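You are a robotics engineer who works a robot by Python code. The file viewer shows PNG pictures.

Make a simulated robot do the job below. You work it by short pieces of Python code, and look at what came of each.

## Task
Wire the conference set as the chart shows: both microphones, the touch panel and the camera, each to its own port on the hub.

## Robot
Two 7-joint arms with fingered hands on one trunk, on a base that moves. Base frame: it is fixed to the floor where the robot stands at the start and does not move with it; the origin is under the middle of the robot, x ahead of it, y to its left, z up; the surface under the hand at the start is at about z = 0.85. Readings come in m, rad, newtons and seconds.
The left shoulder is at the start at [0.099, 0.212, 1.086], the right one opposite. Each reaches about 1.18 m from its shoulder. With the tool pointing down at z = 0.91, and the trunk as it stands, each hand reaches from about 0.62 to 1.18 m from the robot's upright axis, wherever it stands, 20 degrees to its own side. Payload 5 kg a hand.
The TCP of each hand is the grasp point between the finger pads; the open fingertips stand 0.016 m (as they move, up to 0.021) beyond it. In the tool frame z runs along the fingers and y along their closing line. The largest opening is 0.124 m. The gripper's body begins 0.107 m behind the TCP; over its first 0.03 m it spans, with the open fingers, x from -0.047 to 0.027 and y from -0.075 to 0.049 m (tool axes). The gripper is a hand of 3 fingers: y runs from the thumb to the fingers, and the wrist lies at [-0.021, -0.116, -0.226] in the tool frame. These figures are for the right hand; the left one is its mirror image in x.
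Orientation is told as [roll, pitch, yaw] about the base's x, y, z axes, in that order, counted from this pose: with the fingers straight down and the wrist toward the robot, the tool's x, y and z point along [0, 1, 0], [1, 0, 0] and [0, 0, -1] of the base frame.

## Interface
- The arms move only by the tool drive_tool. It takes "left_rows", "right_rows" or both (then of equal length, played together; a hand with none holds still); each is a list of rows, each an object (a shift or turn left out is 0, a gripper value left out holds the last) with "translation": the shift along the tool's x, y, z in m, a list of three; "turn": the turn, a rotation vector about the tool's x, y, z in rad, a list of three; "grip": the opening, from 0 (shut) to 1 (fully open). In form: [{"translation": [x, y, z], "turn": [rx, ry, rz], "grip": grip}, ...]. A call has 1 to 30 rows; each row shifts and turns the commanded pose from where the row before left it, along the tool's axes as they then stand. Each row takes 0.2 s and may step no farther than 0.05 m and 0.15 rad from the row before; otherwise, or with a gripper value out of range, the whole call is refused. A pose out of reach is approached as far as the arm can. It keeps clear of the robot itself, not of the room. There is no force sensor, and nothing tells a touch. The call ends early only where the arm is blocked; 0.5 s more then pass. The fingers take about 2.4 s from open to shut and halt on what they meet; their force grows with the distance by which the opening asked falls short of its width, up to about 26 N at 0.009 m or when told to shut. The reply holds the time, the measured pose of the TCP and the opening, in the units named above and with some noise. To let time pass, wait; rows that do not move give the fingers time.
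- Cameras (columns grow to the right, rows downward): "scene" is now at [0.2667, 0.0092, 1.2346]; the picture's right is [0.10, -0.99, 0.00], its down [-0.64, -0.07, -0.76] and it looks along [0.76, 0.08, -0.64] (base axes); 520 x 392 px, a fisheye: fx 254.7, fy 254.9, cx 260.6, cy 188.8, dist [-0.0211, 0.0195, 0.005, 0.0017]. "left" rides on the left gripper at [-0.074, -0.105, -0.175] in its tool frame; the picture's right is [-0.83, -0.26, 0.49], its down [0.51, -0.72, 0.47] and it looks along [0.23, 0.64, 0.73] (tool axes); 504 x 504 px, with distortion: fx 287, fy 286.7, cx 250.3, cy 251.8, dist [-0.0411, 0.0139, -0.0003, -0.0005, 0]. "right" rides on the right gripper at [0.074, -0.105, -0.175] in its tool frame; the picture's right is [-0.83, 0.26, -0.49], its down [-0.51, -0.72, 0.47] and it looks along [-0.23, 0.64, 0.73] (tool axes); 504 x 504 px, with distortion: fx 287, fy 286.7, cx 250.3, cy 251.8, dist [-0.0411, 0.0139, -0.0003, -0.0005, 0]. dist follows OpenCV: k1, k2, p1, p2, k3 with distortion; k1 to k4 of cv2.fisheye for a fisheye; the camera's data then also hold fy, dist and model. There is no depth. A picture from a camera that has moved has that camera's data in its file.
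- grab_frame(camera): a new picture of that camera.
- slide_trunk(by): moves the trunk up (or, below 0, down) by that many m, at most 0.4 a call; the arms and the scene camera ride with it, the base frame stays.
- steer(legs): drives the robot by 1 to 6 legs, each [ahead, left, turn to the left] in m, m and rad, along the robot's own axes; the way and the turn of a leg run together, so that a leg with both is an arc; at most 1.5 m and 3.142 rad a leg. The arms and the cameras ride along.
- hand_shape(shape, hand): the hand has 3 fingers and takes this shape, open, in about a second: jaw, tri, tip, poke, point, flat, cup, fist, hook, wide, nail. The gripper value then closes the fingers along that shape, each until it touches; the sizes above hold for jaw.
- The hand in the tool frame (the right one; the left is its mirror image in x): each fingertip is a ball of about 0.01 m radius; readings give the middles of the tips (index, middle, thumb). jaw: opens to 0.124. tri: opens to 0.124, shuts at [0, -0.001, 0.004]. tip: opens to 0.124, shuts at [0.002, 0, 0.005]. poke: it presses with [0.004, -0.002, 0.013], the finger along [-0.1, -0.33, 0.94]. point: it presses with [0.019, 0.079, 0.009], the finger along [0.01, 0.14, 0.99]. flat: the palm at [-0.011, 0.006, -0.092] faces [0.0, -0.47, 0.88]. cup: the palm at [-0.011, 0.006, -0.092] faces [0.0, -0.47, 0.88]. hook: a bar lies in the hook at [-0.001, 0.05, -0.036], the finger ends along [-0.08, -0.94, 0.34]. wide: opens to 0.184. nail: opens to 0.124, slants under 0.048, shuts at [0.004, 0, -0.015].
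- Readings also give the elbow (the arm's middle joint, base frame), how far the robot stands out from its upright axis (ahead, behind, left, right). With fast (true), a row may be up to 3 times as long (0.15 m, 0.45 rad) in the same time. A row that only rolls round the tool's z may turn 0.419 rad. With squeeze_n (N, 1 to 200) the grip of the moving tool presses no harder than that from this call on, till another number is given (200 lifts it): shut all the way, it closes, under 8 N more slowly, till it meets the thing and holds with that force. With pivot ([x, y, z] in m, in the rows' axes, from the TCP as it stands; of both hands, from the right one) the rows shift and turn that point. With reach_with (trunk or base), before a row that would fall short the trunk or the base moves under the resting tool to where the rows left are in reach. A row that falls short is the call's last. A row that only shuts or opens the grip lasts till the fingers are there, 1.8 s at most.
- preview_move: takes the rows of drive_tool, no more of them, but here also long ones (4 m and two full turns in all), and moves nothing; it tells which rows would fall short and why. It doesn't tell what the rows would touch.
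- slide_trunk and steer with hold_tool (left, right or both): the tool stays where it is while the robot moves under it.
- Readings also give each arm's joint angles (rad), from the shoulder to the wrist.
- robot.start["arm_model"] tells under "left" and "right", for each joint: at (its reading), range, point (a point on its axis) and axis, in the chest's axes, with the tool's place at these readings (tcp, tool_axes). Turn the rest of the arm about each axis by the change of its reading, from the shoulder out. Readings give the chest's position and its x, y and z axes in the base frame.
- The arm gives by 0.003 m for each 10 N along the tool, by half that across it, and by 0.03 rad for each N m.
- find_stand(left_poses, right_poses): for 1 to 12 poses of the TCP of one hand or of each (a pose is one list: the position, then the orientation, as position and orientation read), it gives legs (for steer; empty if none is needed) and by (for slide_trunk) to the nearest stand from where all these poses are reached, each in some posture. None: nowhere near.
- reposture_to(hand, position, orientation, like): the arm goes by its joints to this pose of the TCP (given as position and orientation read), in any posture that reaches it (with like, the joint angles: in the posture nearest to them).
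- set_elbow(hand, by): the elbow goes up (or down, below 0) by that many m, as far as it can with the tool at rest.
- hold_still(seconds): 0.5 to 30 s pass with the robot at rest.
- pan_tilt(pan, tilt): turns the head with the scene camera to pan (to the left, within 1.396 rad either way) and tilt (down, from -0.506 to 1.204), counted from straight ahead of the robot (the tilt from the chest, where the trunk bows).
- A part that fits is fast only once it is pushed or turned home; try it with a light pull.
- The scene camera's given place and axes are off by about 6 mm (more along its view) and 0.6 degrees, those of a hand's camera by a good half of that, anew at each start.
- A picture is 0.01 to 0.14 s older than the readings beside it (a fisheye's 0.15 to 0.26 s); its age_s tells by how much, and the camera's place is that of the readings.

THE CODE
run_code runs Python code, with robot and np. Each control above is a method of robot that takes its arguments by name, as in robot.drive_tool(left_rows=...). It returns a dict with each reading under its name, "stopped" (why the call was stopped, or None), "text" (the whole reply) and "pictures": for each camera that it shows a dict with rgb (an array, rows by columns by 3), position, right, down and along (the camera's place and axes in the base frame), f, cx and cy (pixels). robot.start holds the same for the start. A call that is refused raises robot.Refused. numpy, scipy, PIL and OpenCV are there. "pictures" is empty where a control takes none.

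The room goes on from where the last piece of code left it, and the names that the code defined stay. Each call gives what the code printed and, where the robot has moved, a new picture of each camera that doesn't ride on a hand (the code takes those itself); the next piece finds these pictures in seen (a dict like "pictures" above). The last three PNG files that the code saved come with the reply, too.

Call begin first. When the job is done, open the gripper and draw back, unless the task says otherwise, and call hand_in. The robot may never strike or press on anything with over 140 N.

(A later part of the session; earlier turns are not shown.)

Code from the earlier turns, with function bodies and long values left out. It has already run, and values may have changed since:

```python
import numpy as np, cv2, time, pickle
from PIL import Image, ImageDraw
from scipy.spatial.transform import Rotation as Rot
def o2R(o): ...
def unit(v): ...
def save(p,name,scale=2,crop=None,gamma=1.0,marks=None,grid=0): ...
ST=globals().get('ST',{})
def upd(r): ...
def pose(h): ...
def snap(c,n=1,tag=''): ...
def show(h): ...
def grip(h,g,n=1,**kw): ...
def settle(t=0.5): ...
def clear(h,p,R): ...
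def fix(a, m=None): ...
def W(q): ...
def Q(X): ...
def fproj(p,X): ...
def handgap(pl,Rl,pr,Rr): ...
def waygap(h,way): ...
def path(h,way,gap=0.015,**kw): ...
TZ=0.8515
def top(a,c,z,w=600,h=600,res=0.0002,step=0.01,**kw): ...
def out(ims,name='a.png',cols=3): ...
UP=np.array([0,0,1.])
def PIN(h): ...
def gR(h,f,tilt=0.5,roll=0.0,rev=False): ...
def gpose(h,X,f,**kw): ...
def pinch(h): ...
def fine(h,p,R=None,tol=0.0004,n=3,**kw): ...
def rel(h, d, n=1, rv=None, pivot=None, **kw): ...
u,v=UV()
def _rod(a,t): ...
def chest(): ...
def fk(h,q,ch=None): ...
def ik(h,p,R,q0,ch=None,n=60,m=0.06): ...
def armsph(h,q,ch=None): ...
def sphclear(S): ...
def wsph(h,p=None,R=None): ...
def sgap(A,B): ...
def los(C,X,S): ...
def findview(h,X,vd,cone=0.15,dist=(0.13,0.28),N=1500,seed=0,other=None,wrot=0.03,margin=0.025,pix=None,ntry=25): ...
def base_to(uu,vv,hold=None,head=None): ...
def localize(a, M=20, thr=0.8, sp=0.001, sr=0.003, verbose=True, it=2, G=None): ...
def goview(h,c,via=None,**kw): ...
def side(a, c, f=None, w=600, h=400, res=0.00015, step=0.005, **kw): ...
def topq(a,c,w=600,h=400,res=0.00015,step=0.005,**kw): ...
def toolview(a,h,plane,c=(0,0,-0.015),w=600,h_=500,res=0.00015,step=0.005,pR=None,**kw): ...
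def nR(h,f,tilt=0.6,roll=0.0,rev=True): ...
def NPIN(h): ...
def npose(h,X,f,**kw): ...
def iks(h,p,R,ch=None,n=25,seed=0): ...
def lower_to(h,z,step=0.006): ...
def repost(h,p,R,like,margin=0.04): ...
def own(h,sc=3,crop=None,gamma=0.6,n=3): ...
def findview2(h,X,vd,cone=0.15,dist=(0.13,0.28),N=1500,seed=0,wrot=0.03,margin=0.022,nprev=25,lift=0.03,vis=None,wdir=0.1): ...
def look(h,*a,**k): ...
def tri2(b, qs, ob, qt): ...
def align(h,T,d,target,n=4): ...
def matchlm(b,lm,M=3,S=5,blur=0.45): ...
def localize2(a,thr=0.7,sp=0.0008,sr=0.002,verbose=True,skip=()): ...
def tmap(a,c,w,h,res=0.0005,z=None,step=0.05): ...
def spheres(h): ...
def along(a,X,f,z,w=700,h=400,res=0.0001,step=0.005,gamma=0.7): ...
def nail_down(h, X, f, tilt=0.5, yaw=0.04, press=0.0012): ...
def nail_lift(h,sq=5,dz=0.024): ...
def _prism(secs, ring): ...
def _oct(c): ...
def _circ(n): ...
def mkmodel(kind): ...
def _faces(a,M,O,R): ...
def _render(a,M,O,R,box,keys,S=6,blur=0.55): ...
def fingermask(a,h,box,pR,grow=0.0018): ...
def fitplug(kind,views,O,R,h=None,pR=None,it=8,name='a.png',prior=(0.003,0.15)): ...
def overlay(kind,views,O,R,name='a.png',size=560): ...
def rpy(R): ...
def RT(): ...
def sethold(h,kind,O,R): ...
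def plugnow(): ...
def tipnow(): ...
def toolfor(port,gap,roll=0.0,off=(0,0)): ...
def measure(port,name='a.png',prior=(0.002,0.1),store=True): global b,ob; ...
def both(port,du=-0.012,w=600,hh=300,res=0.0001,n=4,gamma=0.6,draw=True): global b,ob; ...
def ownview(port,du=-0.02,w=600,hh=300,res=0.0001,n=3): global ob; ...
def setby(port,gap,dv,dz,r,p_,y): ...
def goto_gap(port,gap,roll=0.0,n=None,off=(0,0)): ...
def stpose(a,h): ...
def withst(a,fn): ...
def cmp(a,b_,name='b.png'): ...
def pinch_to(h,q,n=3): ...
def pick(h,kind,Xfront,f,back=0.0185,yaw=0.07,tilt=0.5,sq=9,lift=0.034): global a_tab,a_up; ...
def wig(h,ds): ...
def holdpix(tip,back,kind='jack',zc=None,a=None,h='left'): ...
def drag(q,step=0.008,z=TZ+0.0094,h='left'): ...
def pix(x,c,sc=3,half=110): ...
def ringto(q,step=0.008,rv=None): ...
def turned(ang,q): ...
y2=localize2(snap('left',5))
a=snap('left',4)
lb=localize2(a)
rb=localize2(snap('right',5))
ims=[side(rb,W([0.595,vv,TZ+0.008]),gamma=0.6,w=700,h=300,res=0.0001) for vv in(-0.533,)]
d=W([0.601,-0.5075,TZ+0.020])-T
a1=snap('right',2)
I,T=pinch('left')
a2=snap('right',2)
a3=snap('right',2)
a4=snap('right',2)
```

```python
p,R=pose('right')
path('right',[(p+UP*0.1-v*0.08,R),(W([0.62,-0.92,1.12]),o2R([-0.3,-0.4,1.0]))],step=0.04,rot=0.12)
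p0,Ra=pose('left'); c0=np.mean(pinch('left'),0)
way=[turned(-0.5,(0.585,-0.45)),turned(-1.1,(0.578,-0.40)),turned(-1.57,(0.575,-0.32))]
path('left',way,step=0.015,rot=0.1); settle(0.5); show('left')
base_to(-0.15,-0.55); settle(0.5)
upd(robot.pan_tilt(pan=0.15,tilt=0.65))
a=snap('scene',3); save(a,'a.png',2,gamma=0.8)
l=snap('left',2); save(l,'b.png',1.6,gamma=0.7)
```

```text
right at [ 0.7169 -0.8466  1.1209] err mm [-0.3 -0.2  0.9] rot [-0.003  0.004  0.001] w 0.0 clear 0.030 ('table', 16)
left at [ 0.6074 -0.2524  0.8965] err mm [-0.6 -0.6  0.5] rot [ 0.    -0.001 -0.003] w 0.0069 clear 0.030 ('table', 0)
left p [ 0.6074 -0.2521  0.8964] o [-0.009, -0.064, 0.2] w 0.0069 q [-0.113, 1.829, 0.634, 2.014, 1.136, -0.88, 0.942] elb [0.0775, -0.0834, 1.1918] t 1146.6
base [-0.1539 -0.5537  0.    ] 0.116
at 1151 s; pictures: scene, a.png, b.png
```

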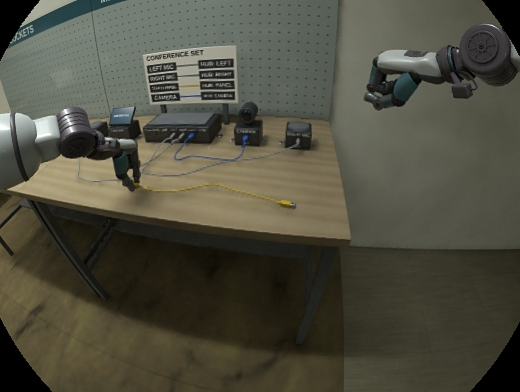

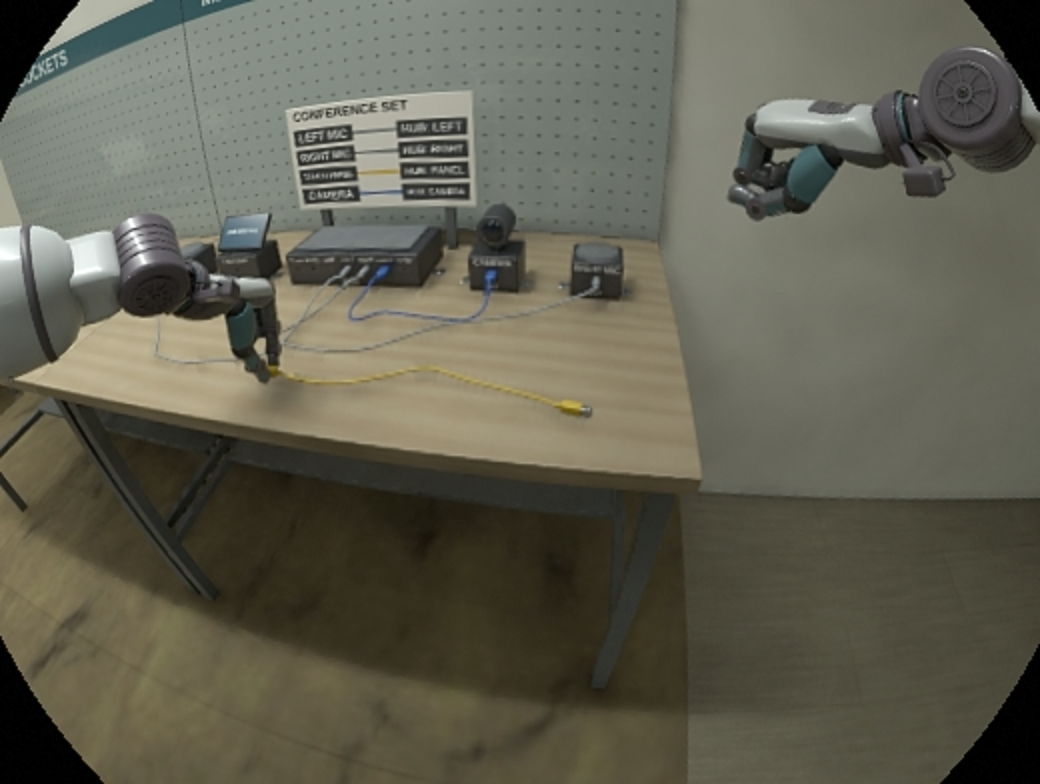

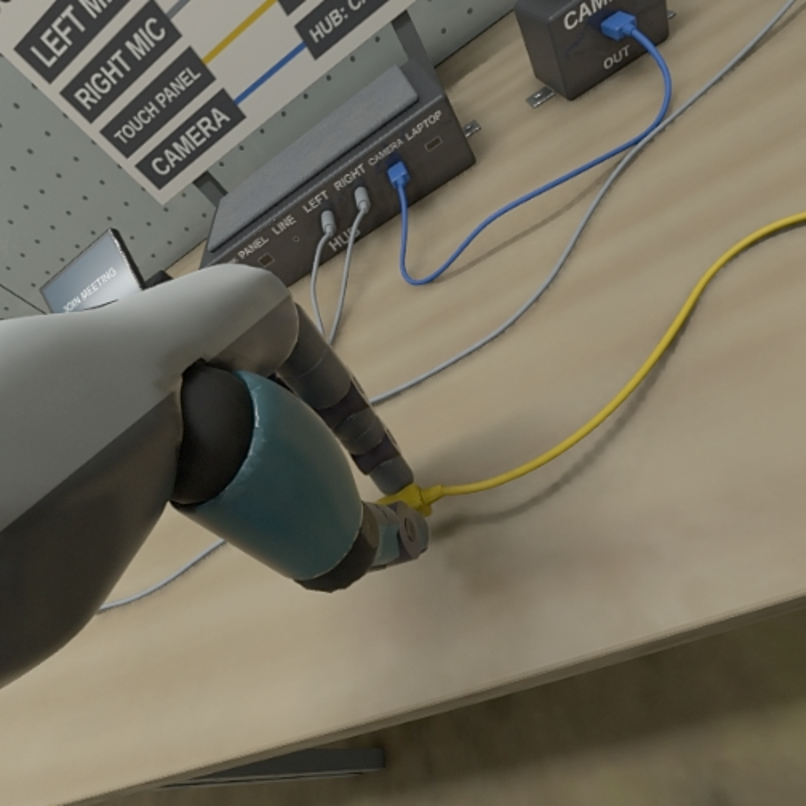

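```python
base_to(-0.15,-0.38); 
rel('left',UP*0.07,n=4)
base_to(-0.04,-0.2,hold='left'); settle(0.5)
p0,Ra=pose('left'); c0=np.mean(pinch('left'),0); print(Q(c0))
def turned(ang,q):
    Rz=Rot.from_rotvec(UP*ang).as_matrix(); return W([q[0],q[1],q[2] if len(q)>2 else c0[2]])+Rz@(p0-c0),Rz@Ra
way=[turned(-0.3,(0.62,0.13)),turned(-0.8,(0.71,0.19)),turned(-1.3,(0.765,0.20,0.94))]
path('left',way,step=0.015,rot=0.1); settle(0.5); show('left')
a=snap('scene',3); save(a,'a.png',2,gamma=0.8)
l=snap('left',2); save(l,'b.png',1.6,gamma=0.7)
```

```text
base [-0.1435 -0.3748  0.    ] 0.109
base [-0.0369 -0.2033  0.    ] 0.111
[0.5802 0.0631 0.9605]
left at [0.74   0.2816 0.9445] err mm [-0.1 -0.1 -0.8] rot [-0.004 -0.002  0.003] w 0.0067 clear 0.078 ('table', 2)
left p [0.74   0.2815 0.9444] o [-0.001, -0.068, -1.093] w 0.0067 q [-0.496, 2.1, 1.007, 1.374, 2.468, -1.091, -1.148] elb [0.2576, 0.4339, 1.2025] t 1166.1
at 1166 s; pictures: scene, a.png, b.png
```

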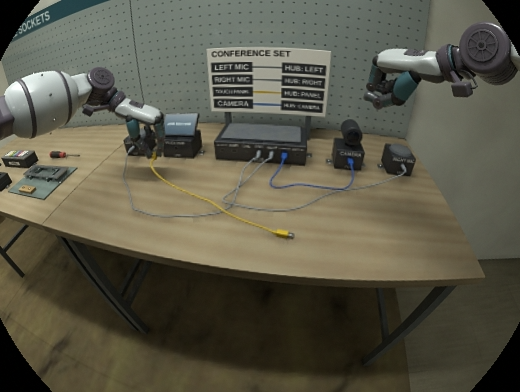

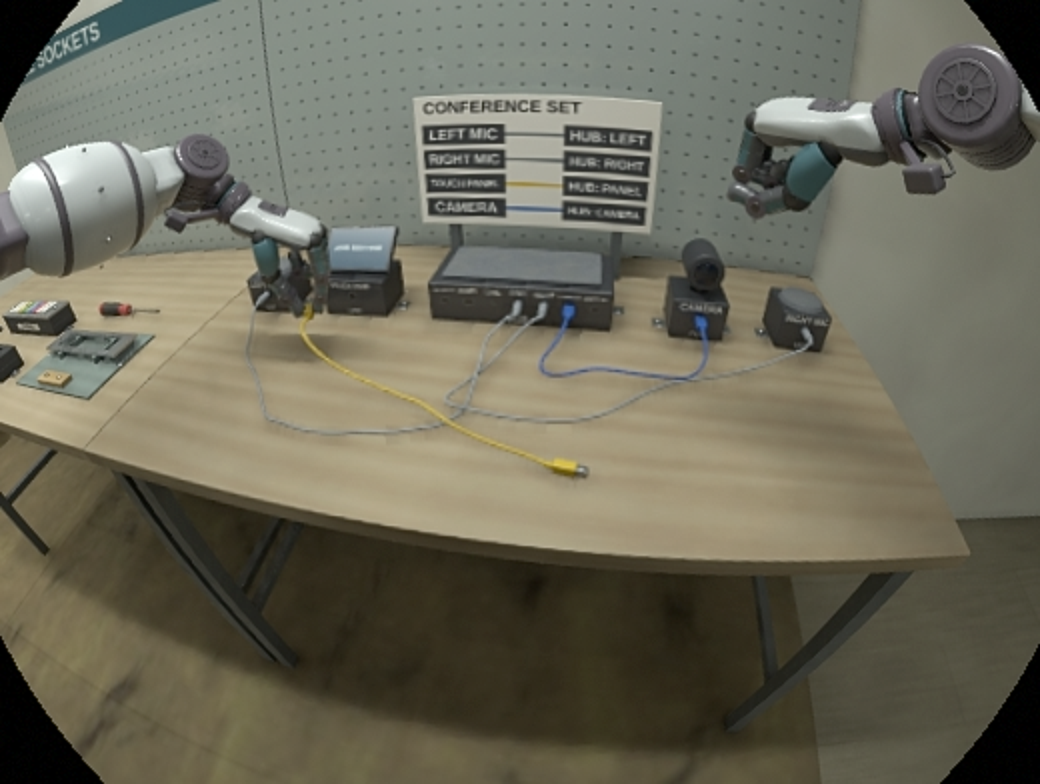

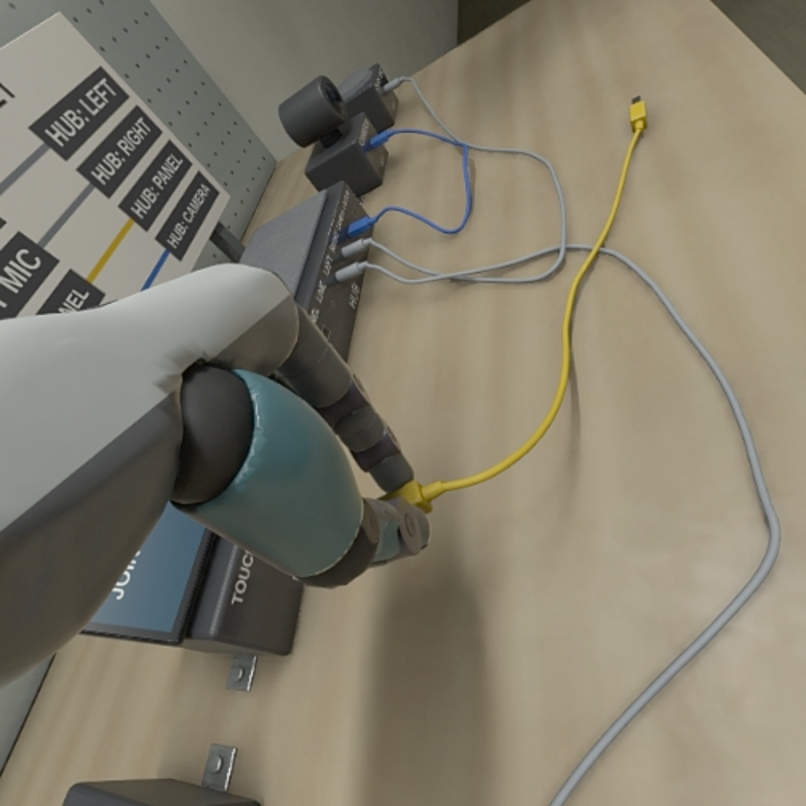

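```python
w1=turned(-1.62,(0.792,0.19,0.90)); w2=turned(-1.62,(0.795,0.19,TZ+0.02))
print(clear('left',*w1),clear('left',*w2))
path('left',[w1,w2],step=0.012,rot=0.1,margin=0.005); settle(0.5)
I,T=pinch('left'); rel('left',UP*(TZ+0.0115-min(I[2],T[2])),n=3); settle(0.5); print([np.round(Q(x)-[0,0,TZ],4) for x in pinch('left')])
grip('left',0.3,squeeze_n=200); rel('left',UP*0.04,n=3); settle(0.5)
p,R=pose('left')
path('left',[(p+UP*0.05-u*0.04,R),(W([0.74,0.22,0.97]),o2R([0,0,0.2])),(W([0.76,0.22,0.93]),o2R([-0.2,0,0.7]))],rot=0.12); settle(0.5)
a=snap('left',4); lb=localize2(a); save(a,'b.png',1.6,gamma=0.7)
Image.fromarray(tmap(lb,(0.785,0.19),800,900,res=0.0001,z=TZ+0.014,step=0.005)).save('a.png'); print(Q(lb['position']))
```

```text
(np.float64(0.0379794883026674), 'table', 2) (np.float64(0.009479488302667427), 'table', 2)
left at [0.7693 0.2752 0.8786] err mm [-1.3  0.7  1.8] rot [ 0.003  0.001 -0.006] w 0.0069 clear 0.009 ('table', 2)
[array([0.7935, 0.176 , 0.0123]), array([0.7942, 0.2048, 0.013 ])]
left width 0.0455 tips [[-0.0011, 0.029, 0.0043], [0.0133, -0.0043, -0.0584], [0.0002, -0.0374, 0.0025]]
left at [0.7312 0.3008 0.9298] err mm [-0.1 -1.3 -0.2] rot [-0.001  0.     0.003] w 0.0401 clear 0.045 ('table', 2)
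loc 434 6 ['dpanel.t1', 'dpanel.t2', 'dpanel.b', 'dpanel.p'] res 0.09 shift [-0.9  0.8  0.6] rot [-0.4 -0.9 -0.6]
[0.6925 0.1278 1.1135]
at 1179 s; pictures: scene, b.png, a.png
```

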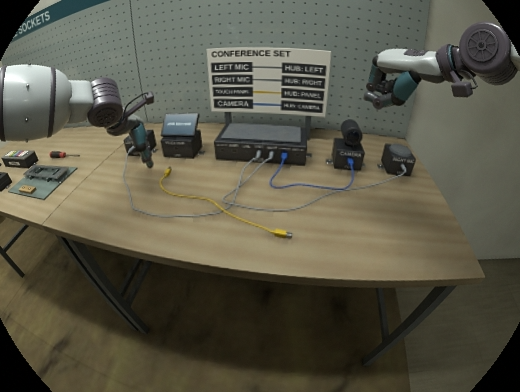

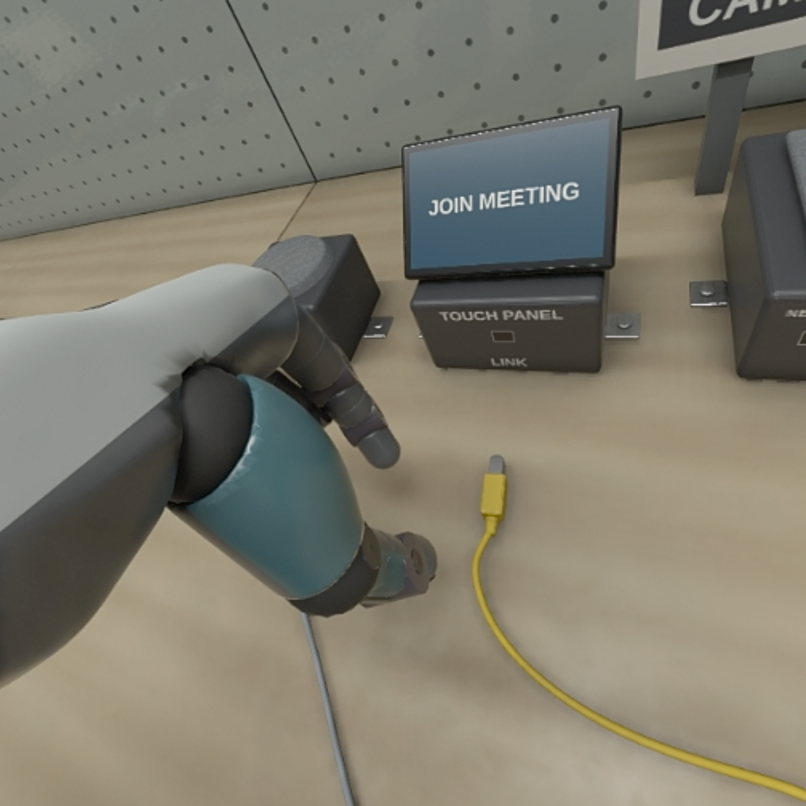

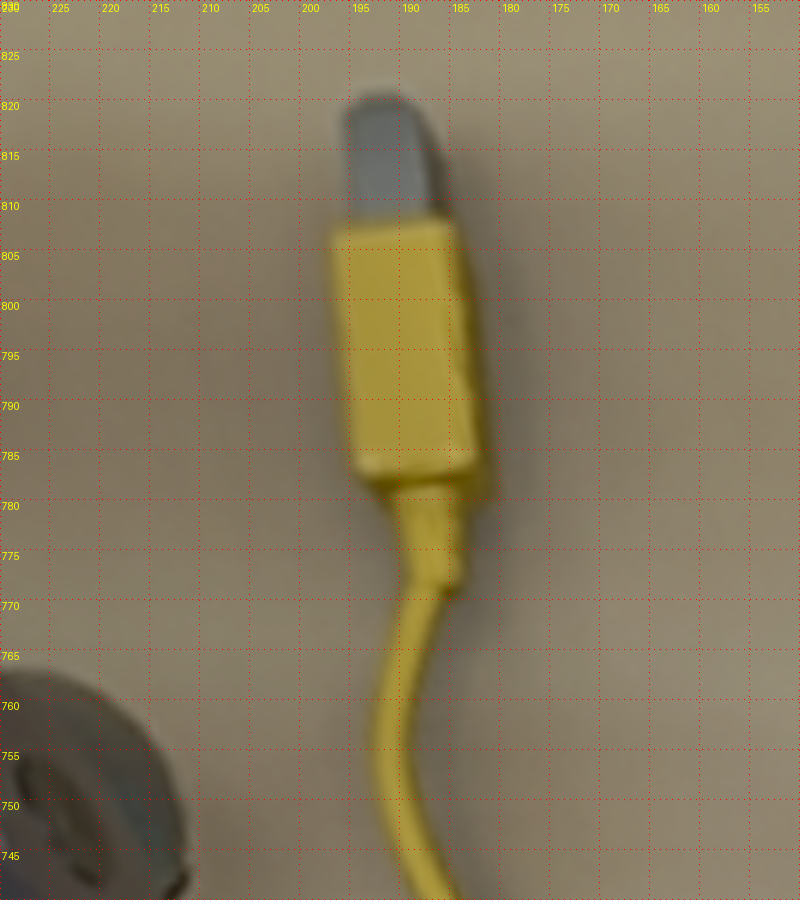

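```python
base_to(0.0,-0.15,hold='left')
upd(robot.hand_shape(shape='point',hand='left')); settle(0.5)
t=np.array(ST['left_fingertips']); print(t)
R=Rot.from_rotvec(-v*0.15).as_matrix()@o2R([0,0,0.11+0.1])
X=W([0.796,0.1925,TZ+0.034]); p=X-R@t[0]
print([np.round(Q(p+R@x)-[0,0,TZ],3) for x in t], clear('left',p,R))
```

```text
base [-0.0043 -0.154   0.    ] 0.112
[[-0.0178  0.0775 -0.0008]
 [ 0.0136 -0.0086 -0.0697]
 [-0.0235  0.0374 -0.0315]]
[array([0.796, 0.192, 0.034]), array([0.698, 0.215, 0.089]), array([0.753, 0.183, 0.058])] (np.float64(0.023500000000000076), 'table', 0)
at 1183 s; pictures: scene
```

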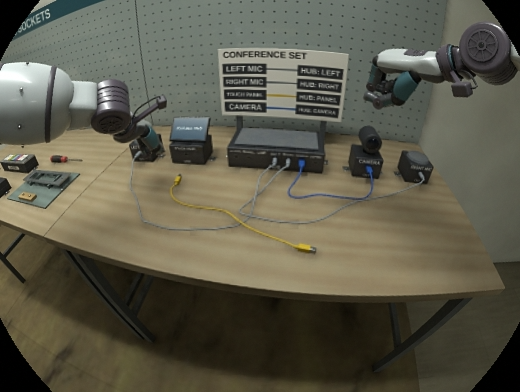

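```python
path('left',[(p+UP*0.04,R),(p,R)],rot=0.12); settle(0.5)
look('right',W([0.796,0.19,TZ+0.012]),W([0.5,0.8,-0.35]),dist=(0.25,0.5),cone=0.2,N=3000,wdir=0.2)
def idx(h='left'):
    P=[]
    for i in range(3): settle(0.5); P.append(pinch(h)[0])
    return np.mean(P,0)
print(np.round(Q(idx())-[0,0,TZ],4))
def duo(X,half=40,sc=7,n=3):
    ims=[]
    for h in('right','left'):
        a=snap(h,n); uv=fproj(fix(a),X).astype(int); ims.append(np.array(save(a,None,sc,crop=(uv[0]-half,uv[1]-half,uv[0]+half,uv[1]+half),gamma=0.7)))
    return ims
out(duo(W([0.796,0.19,TZ+0.012])),'a.png')
```

```text
left at [0.691  0.2798 0.8725] err mm [-0.5 -0.3 -0.4] rot [ 0.001 -0.003  0.004] w 0.1193 clear 0.024 ('table', 0)
view d=0.344 w [ 0.52  0.82 -0.23] pix [ 69. 234.] p [ 0.8163 -0.0214  0.9012] o [ 0.08 -0.84  0.74] q [-1.    2.55  1.33  1.91  2.83  0.65 -1.23] [190, 0, 0, 0]
arm clear 0.059 [-0.956, 2.559, 1.265, 1.908, 2.803, 0.665, -1.159]
[0.7952 0.1916 0.0336]
at 1191 s; pictures: scene, a.png
```

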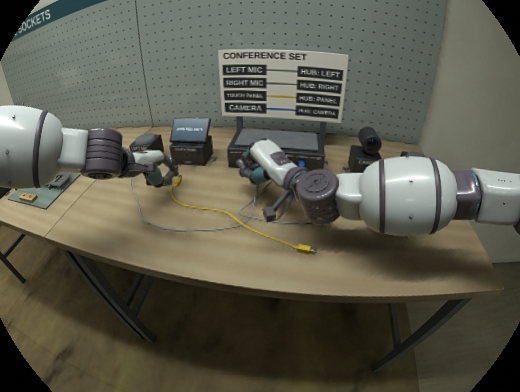

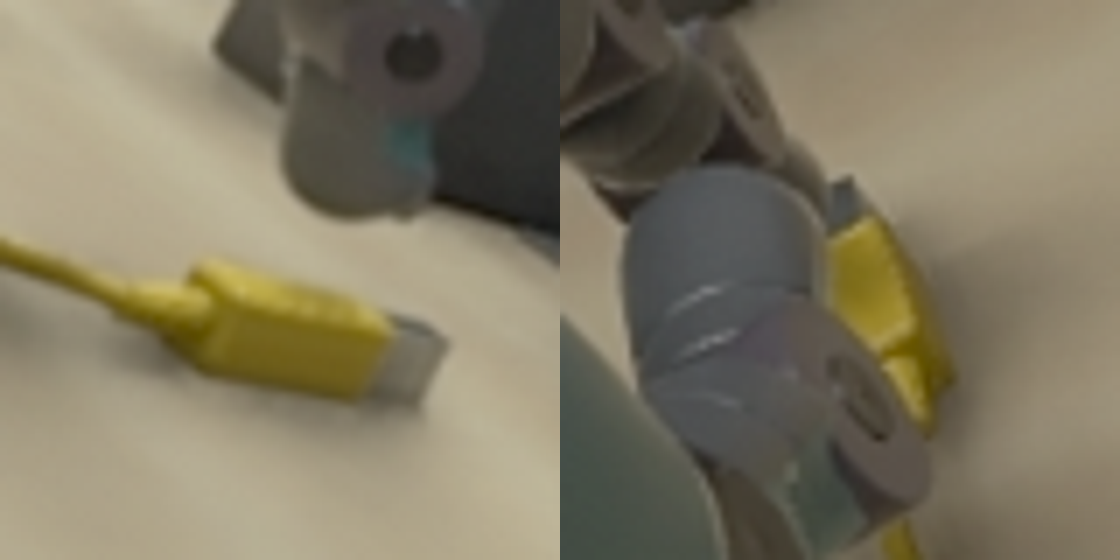

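```python
Xp=W([0.796,0.19,TZ+0.012]); ims=[]
rel('left',-UP*0.009+v*0.0007+u*0.0005,n=3); print(np.round(Q(idx())-[0,0,TZ],4)); ims.append(side(fix(snap('right',4)),Xp,gamma=0.7,w=600,h=400,res=0.0001,lines=False))
rel('left',-UP*0.0015,n=2); print(np.round(Q(idx())-[0,0,TZ],4)); ims.append(side(fix(snap('right',4)),Xp,gamma=0.7,w=600,h=400,res=0.0001,lines=False))
rel('left',-UP*0.0012,n=2); print(np.round(Q(idx())-[0,0,TZ],4)); ims.append(side(fix(snap('right',4)),Xp,gamma=0.7,w=600,h=400,res=0.0001,lines=False))
out(ims,'a.png',2)
```

```text
[0.7976 0.1927 0.0249]
[0.7972 0.1928 0.0241]
[0.7973 0.1925 0.0231]
at 1198 s; pictures: scene, a.png
```

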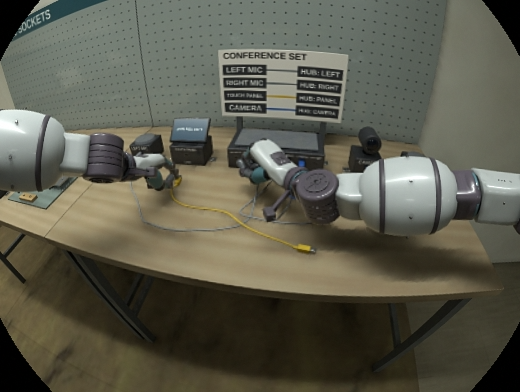

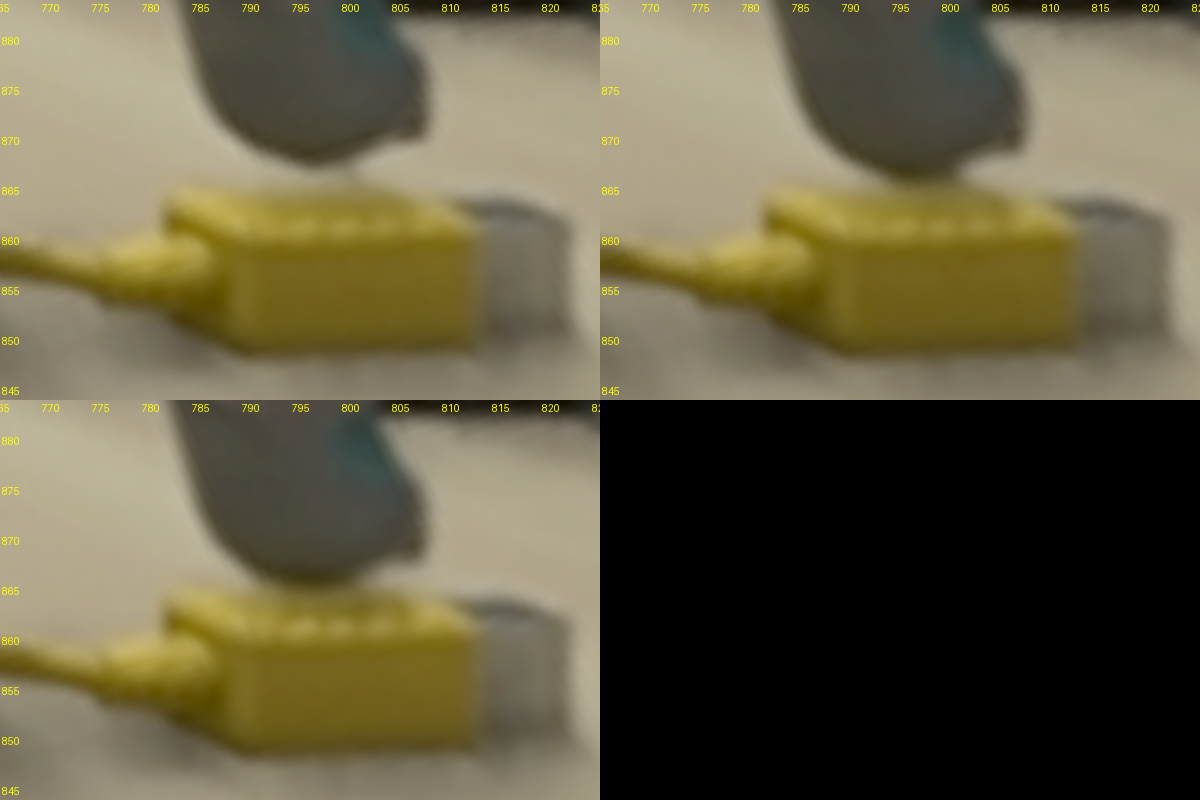

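```python
ims=[]
def sv(): ims.append(side(fix(snap('right',3)),Xp,gamma=0.7,w=600,h=400,res=0.0001,lines=False))
rel('left',-UP*0.0026,n=2); print(np.round(Q(idx())-[0,0,TZ],4)); sv()
dl=unit(W([-0.1,1,0]))
rel('left',dl*0.007+UP*0.0004,n=4); settle(0.5); sv()
rel('left',dl*0.006,n=3); settle(0.5); sv()
rel('left',dl*0.006,n=3); settle(0.5); sv(); print(np.round(Q(idx())-[0,0,TZ],4))
out(ims,'a.png',2)
```

```text
[0.797  0.1923 0.022 ]
[0.7947 0.212  0.0203]
at 1206 s; pictures: scene, a.png
```

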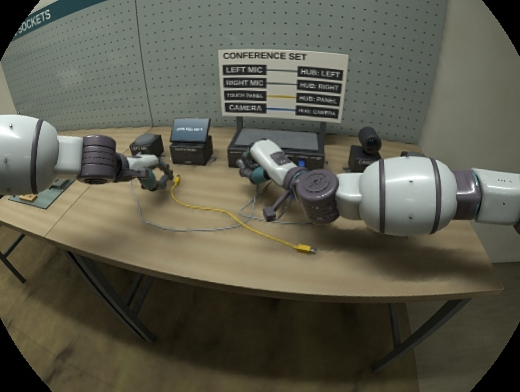

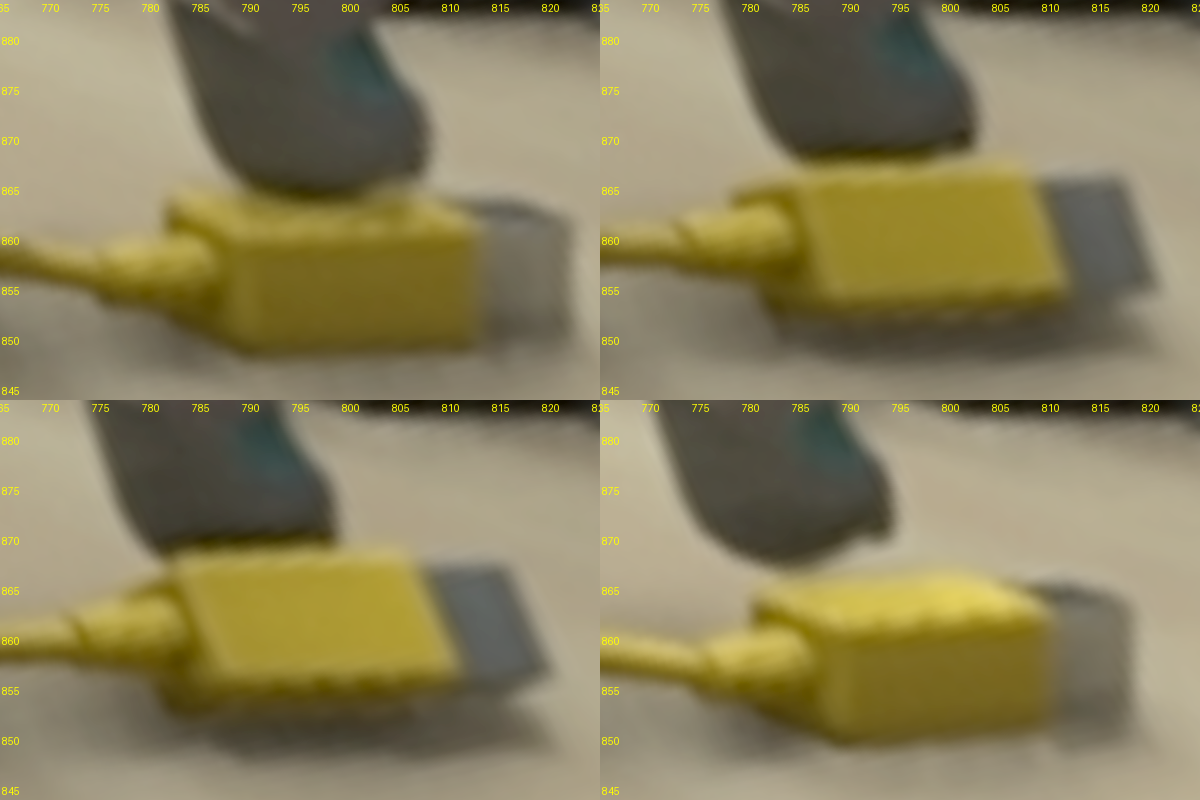

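```python
rel('left',UP*0.02+v*0.02,n=3); settle(0.5)
a=snap('left',4); lb=localize2(a)
Image.fromarray(tmap(lb,(0.79,0.195),600,700,res=0.0001,z=0.863,step=0.005)).save('a.png'); print(Q(lb['position']))
way=findview2('right',W([0.79,0.197,TZ+0.01]),W([1,0.45,-0.25]),dist=(0.25,0.5),cone=0.2,N=3000,wdir=0.3)
```

```text
loc 444 7 ['network.t', 'network.p', 'panel.p', 'dpanel.t1', 'dpanel.t2', 'dpanel.b', 'dpanel.p'] res 0.04 shift [-0.1 -0.  -0. ] rot [-0.8  0.1  0.5]
[0.5936 0.1566 1.0327]
no view 679 [400, 0, 0, 0]
at 1208 s; pictures: scene, a.png
```

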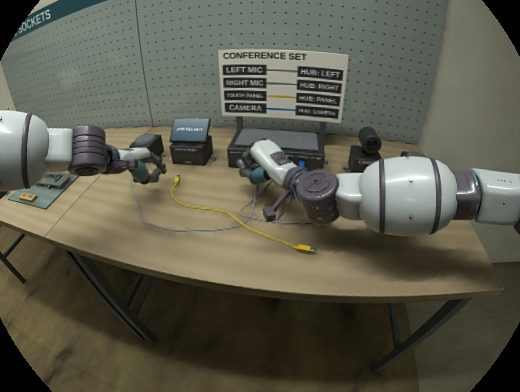

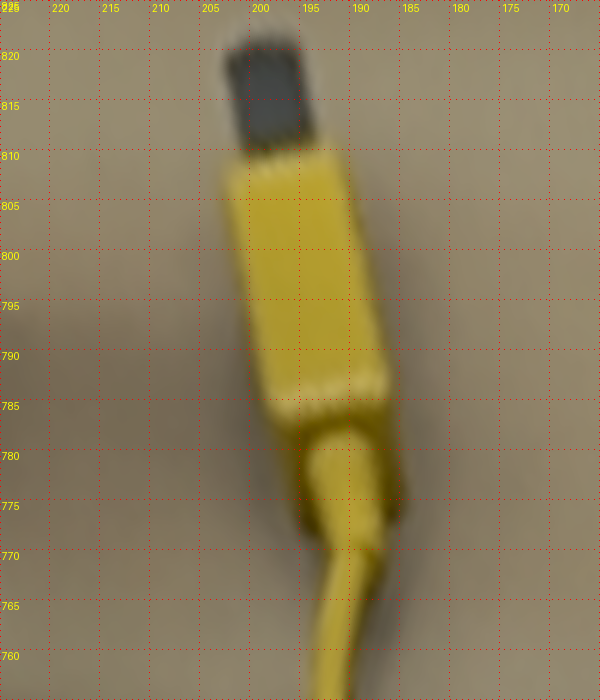

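```python
I=idx(); rel('left',W([0.795,0.1915,TZ+0.029])-I,n=4); I=idx(); print(np.round(Q(I)-[0,0,TZ],4))
rel('left',W([0.795,0.1915,TZ+0.0185])-I,n=5); print(np.round(Q(idx())-[0,0,TZ],4),ST['left_fingertips'][0])
ims=[]; 
def sv(): ims.append(side(fix(snap('right',3)),Xp,gamma=0.7,w=500,h=330,res=0.00012,lines=False))
sv(); dr=unit(W([0.19,-1,0]))
for i in range(5):
    rel('left',dr*0.0035,n=2); settle(0.5); sv(); print(np.round(Q(pinch('left')[0])-[0,0,TZ],4),ST['left_fingertips'][0])
out(ims,'a.png',3)
```

```text
[0.7955 0.1896 0.0269]
[0.7944 0.1915 0.0206] [-0.0193, 0.0772, 0.0004]
[0.7956 0.1895 0.0209] [-0.0182, 0.0779, -0.0005]
[0.796  0.1852 0.022 ] [-0.0193, 0.0779, -0.0005]
[0.7962 0.1813 0.021 ] [-0.0196, 0.0768, 0.0005]
[0.7972 0.1776 0.0203] [-0.0196, 0.0768, 0.0005]
[0.798  0.1753 0.0198] [-0.019, 0.0782, 0.0006]
at 1222 s; pictures: scene, a.png
```

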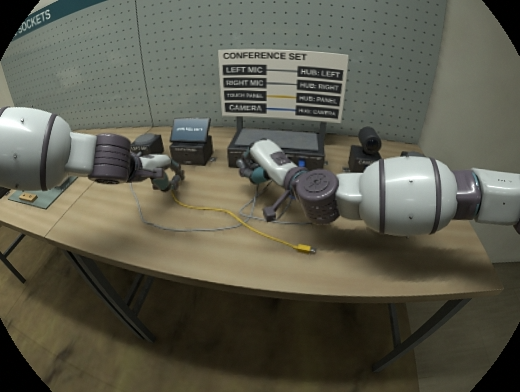

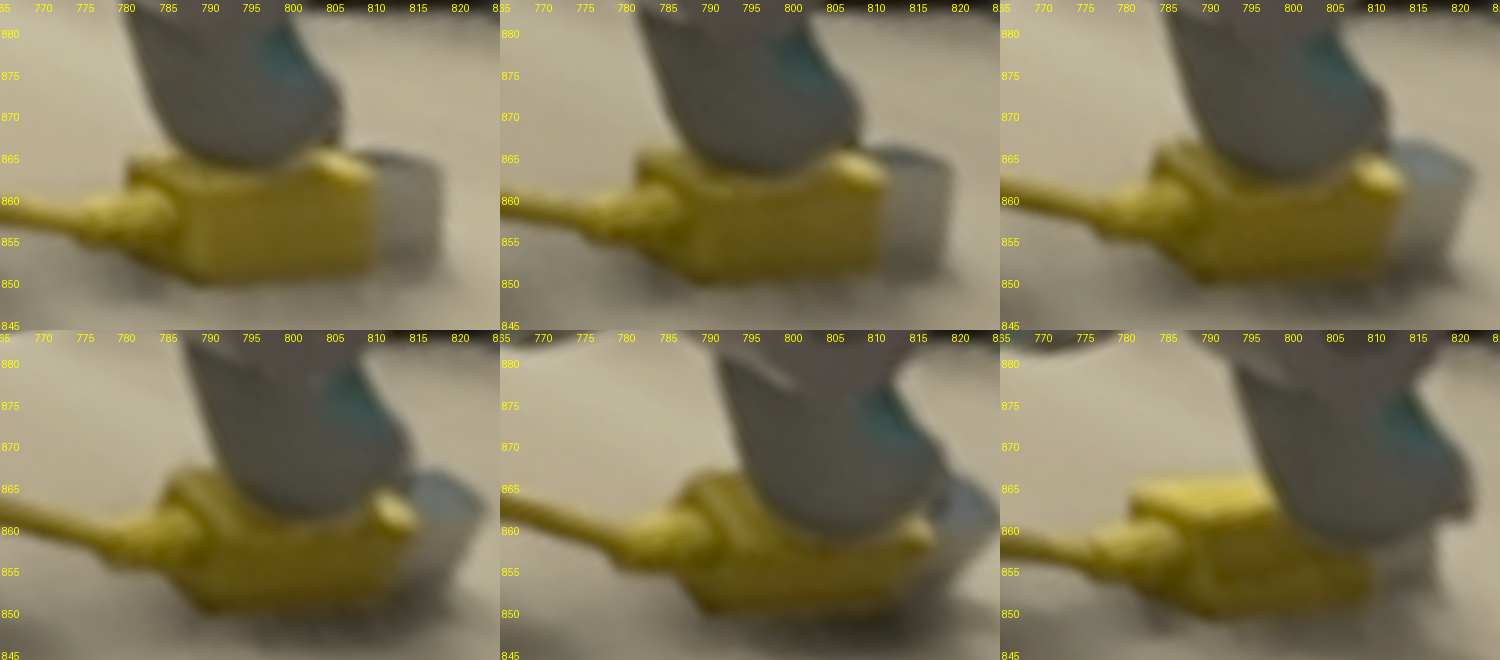

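```python
rel('left',UP*0.015-v*0.002,n=2); rel('left',v*0.05+UP*0.005,n=3); settle(0.5)
a=snap('left',4); lb=localize2(a)
Image.fromarray(tmap(lb,(0.79,0.195),600,700,res=0.0001,z=0.863,step=0.005)).save('a.png'); print(Q(lb['position']))
```

```text
loc 451 9 ['network.t', 'network.p', 'panel.t', 'panel.p', 'line.p', 'dpanel.t1', 'dpanel.t2', 'dpanel.b', 'dpanel.p'] res 0.10 shift [0.5 0.2 0.3] rot [-1.2 -1.1  1.3]
[0.5956 0.1502 1.033 ]
at 1224 s; pictures: scene, a.png
```

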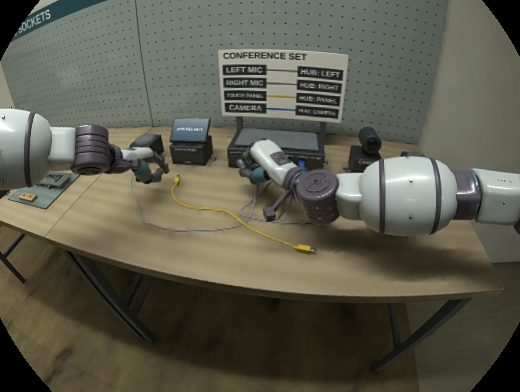

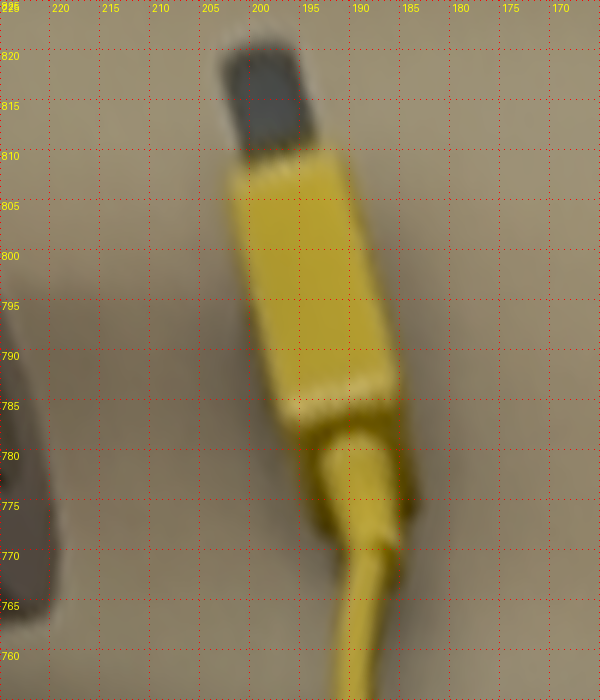

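```python
def tipto(q,n=3):
    for k in range(2):
        I=idx(); d=W(q)-I
        if k and np.linalg.norm(d)<0.0008: break
        rel('left',d,n=max(n if k==0 else 1,int(np.linalg.norm(d)/0.015)+1))
    I=idx(); print('tip',np.round(Q(I)-[0,0,TZ],4)); return I
I=tipto([0.796,0.1935,TZ+0.028])
rel('left',W([0.796,0.1935,TZ+0.0188])-I,n=4); print(np.round(Q(idx())-[0,0,TZ],4))
ims=[]; sv(); dr=unit(W([0.22,-1,0]))
rel('left',dr*0.035-UP*0.0058,n=1); settle(0.6); sv(); print(np.round(Q(idx())-[0,0,TZ],4))
rel('left',dr*0.004+UP*0.025,n=2); settle(0.5); sv()
out(ims,'a.png',3)
```

```text
tip [0.7945 0.1927 0.0285]
[0.7954 0.1929 0.0213]
[0.8049 0.1608 0.0197]
at 1238 s; pictures: scene, a.png
```

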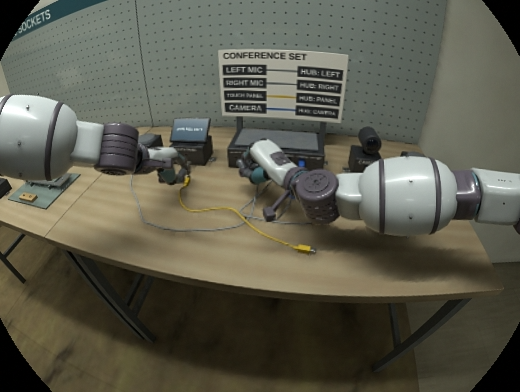

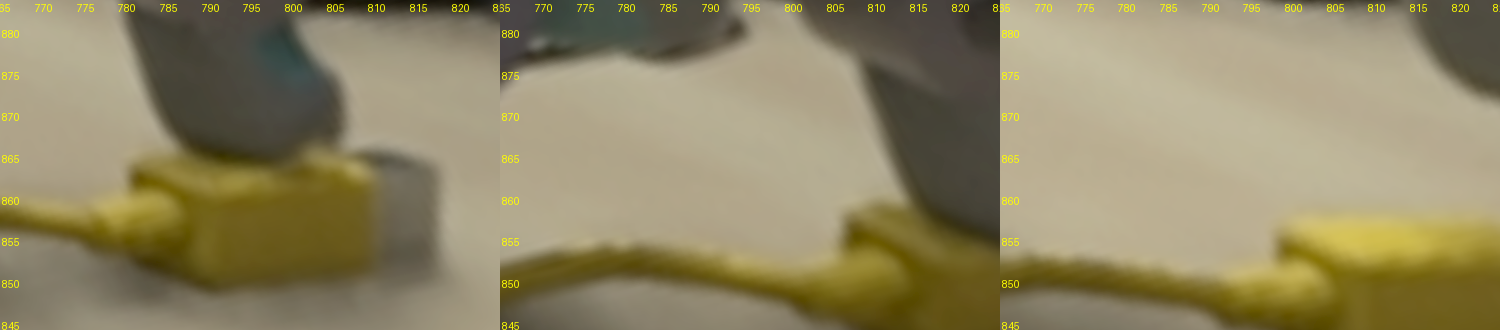

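```python
rel('left',v*0.05,n=3); settle(0.5)
a=snap('left',4); lb=localize2(a)
Image.fromarray(tmap(lb,(0.79,0.17),700,700,res=0.0001,z=0.863,step=0.005)).save('a.png'); print(Q(lb['position']))
out(duo(W([0.80,0.168,TZ+0.006])),'b.png')
```

```text
loc 455 9 ['network.t', 'network.p', 'panel.t', 'panel.p', 'dpanel.t1', 'dpanel.t2', 'dpanel.b', 'dpanel.p'] res 0.11 shift [ 0.4 -0.4  0. ] rot [-1.6 -0.9  1.2]
[0.6027 0.132  1.0311]
at 1239 s; pictures: scene, a.png, b.png
```

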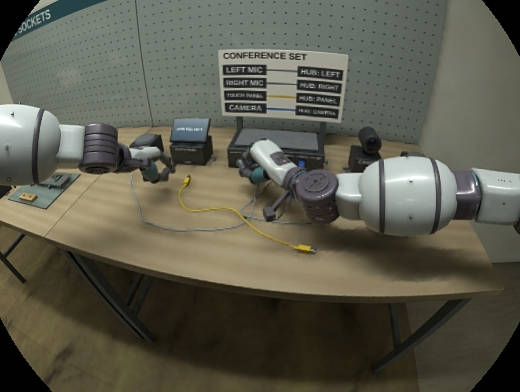

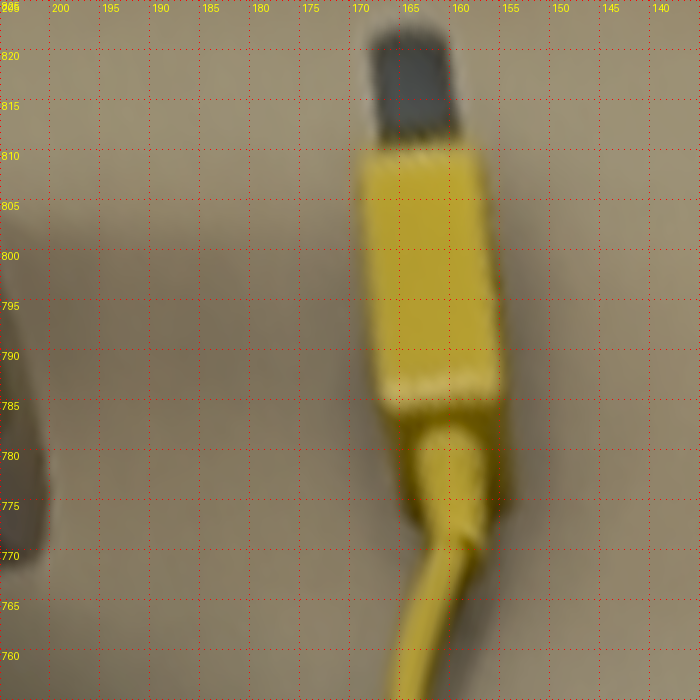

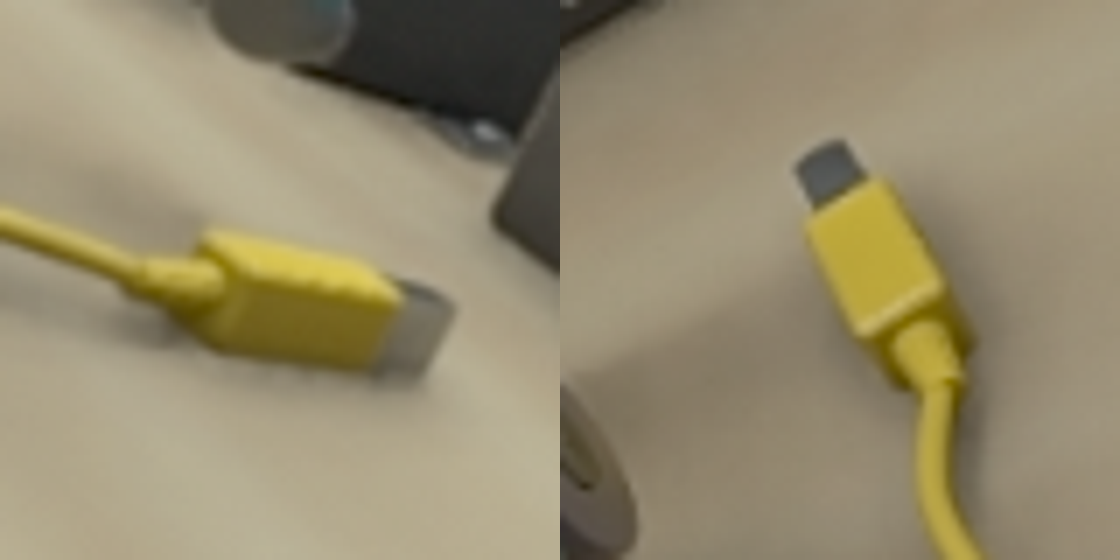

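```python
Xp=W([0.80,0.158,TZ+0.010])
I=tipto([0.797,0.1588,TZ+0.028])
rel('left',W([0.797,0.1588,TZ+0.0183])-I,n=4); print(np.round(Q(idx())-[0,0,TZ],4))
ims=[]; sv(); dr=unit(W([0.09,-1,0]))
for dx,dz in((0.004,0.0003),(0.004,0),(0.003,-0.0005),(0.002,-0.001),(0.0015,-0.0012)):
    rel('left',dr*dx+UP*dz,n=2); settle(0.5); sv(); print(np.round(Q(pinch('left')[0])-[0,0,TZ],4))
out(ims,'a.png',3)
```

```text
tip [0.7968 0.1576 0.0285]
[0.799  0.1578 0.0203]
[0.7979 0.1571 0.0205]
[0.8008 0.1522 0.0216]
[0.7997 0.1491 0.0214]
[0.8004 0.1479 0.0202]
[0.8    0.1457 0.0193]
at 1255 s; pictures: scene, a.png
```

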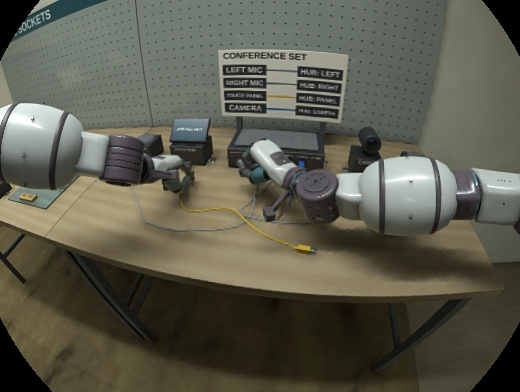

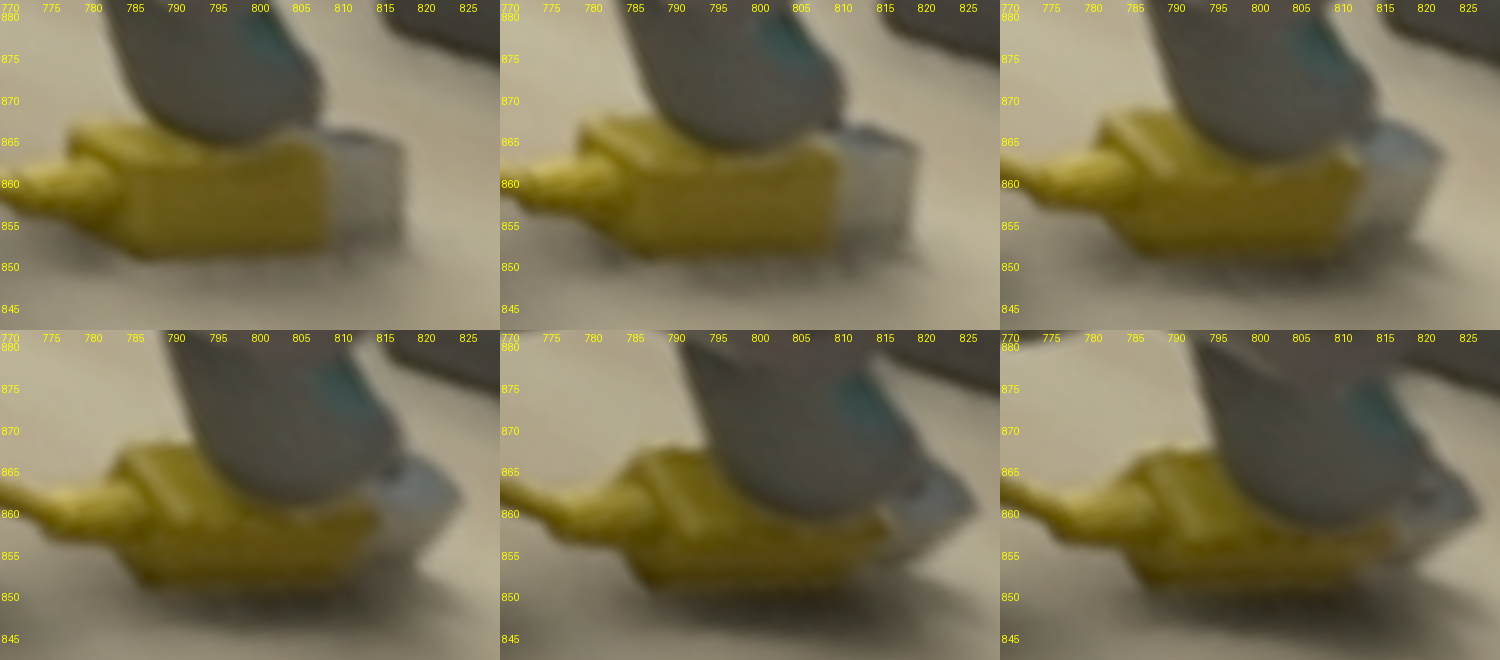

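```python
ims=[]
for dx,dz in((0.0012,-0.0012),(0.001,-0.0012),(0.001,-0.0014)):
    rel('left',dr*dx+UP*dz,n=1); settle(0.5); sv(); print(np.round(Q(pinch('left')[0])-[0,0,TZ],4))
out(ims,'a.png',3)
```

```text
[0.801  0.1445 0.0179]
[0.7989 0.1406 0.0167]
[0.7992 0.1412 0.0112]
at 1259 s; pictures: scene, a.png
```

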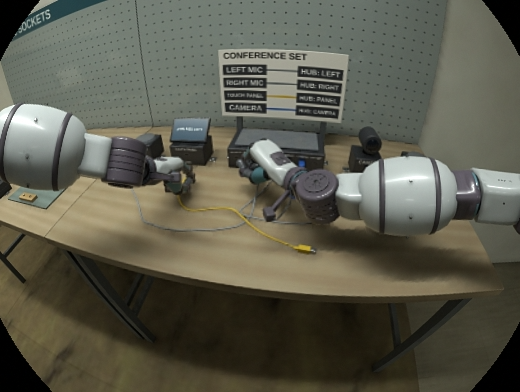

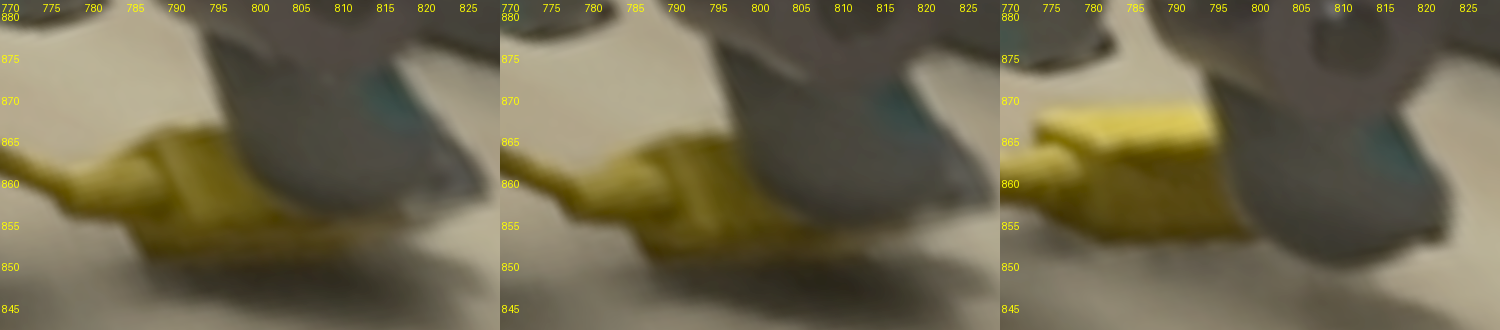

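```python
rel('left',UP*0.028-v*0.002,n=3); rel('left',v*0.075,n=3); settle(0.5)
a=snap('left',4); lb=localize2(a)
Image.fromarray(tmap(lb,(0.79,0.17),700,700,res=0.0001,z=0.863,step=0.005)).save('a.png'); print(Q(lb['position']))
out(duo(W([0.80,0.168,TZ+0.006])),'b.png')
```

```text
loc 467 8 ['network.t', 'network.p', 'panel.t', 'panel.p', 'dpanel.t1', 'dpanel.t2', 'dpanel.b', 'dpanel.p'] res 0.12 shift [-0.3  0.  -0. ] rot [-2.  -0.   0.6]
[0.5972 0.142  1.0348]
at 1262 s; pictures: scene, a.png, b.png
```

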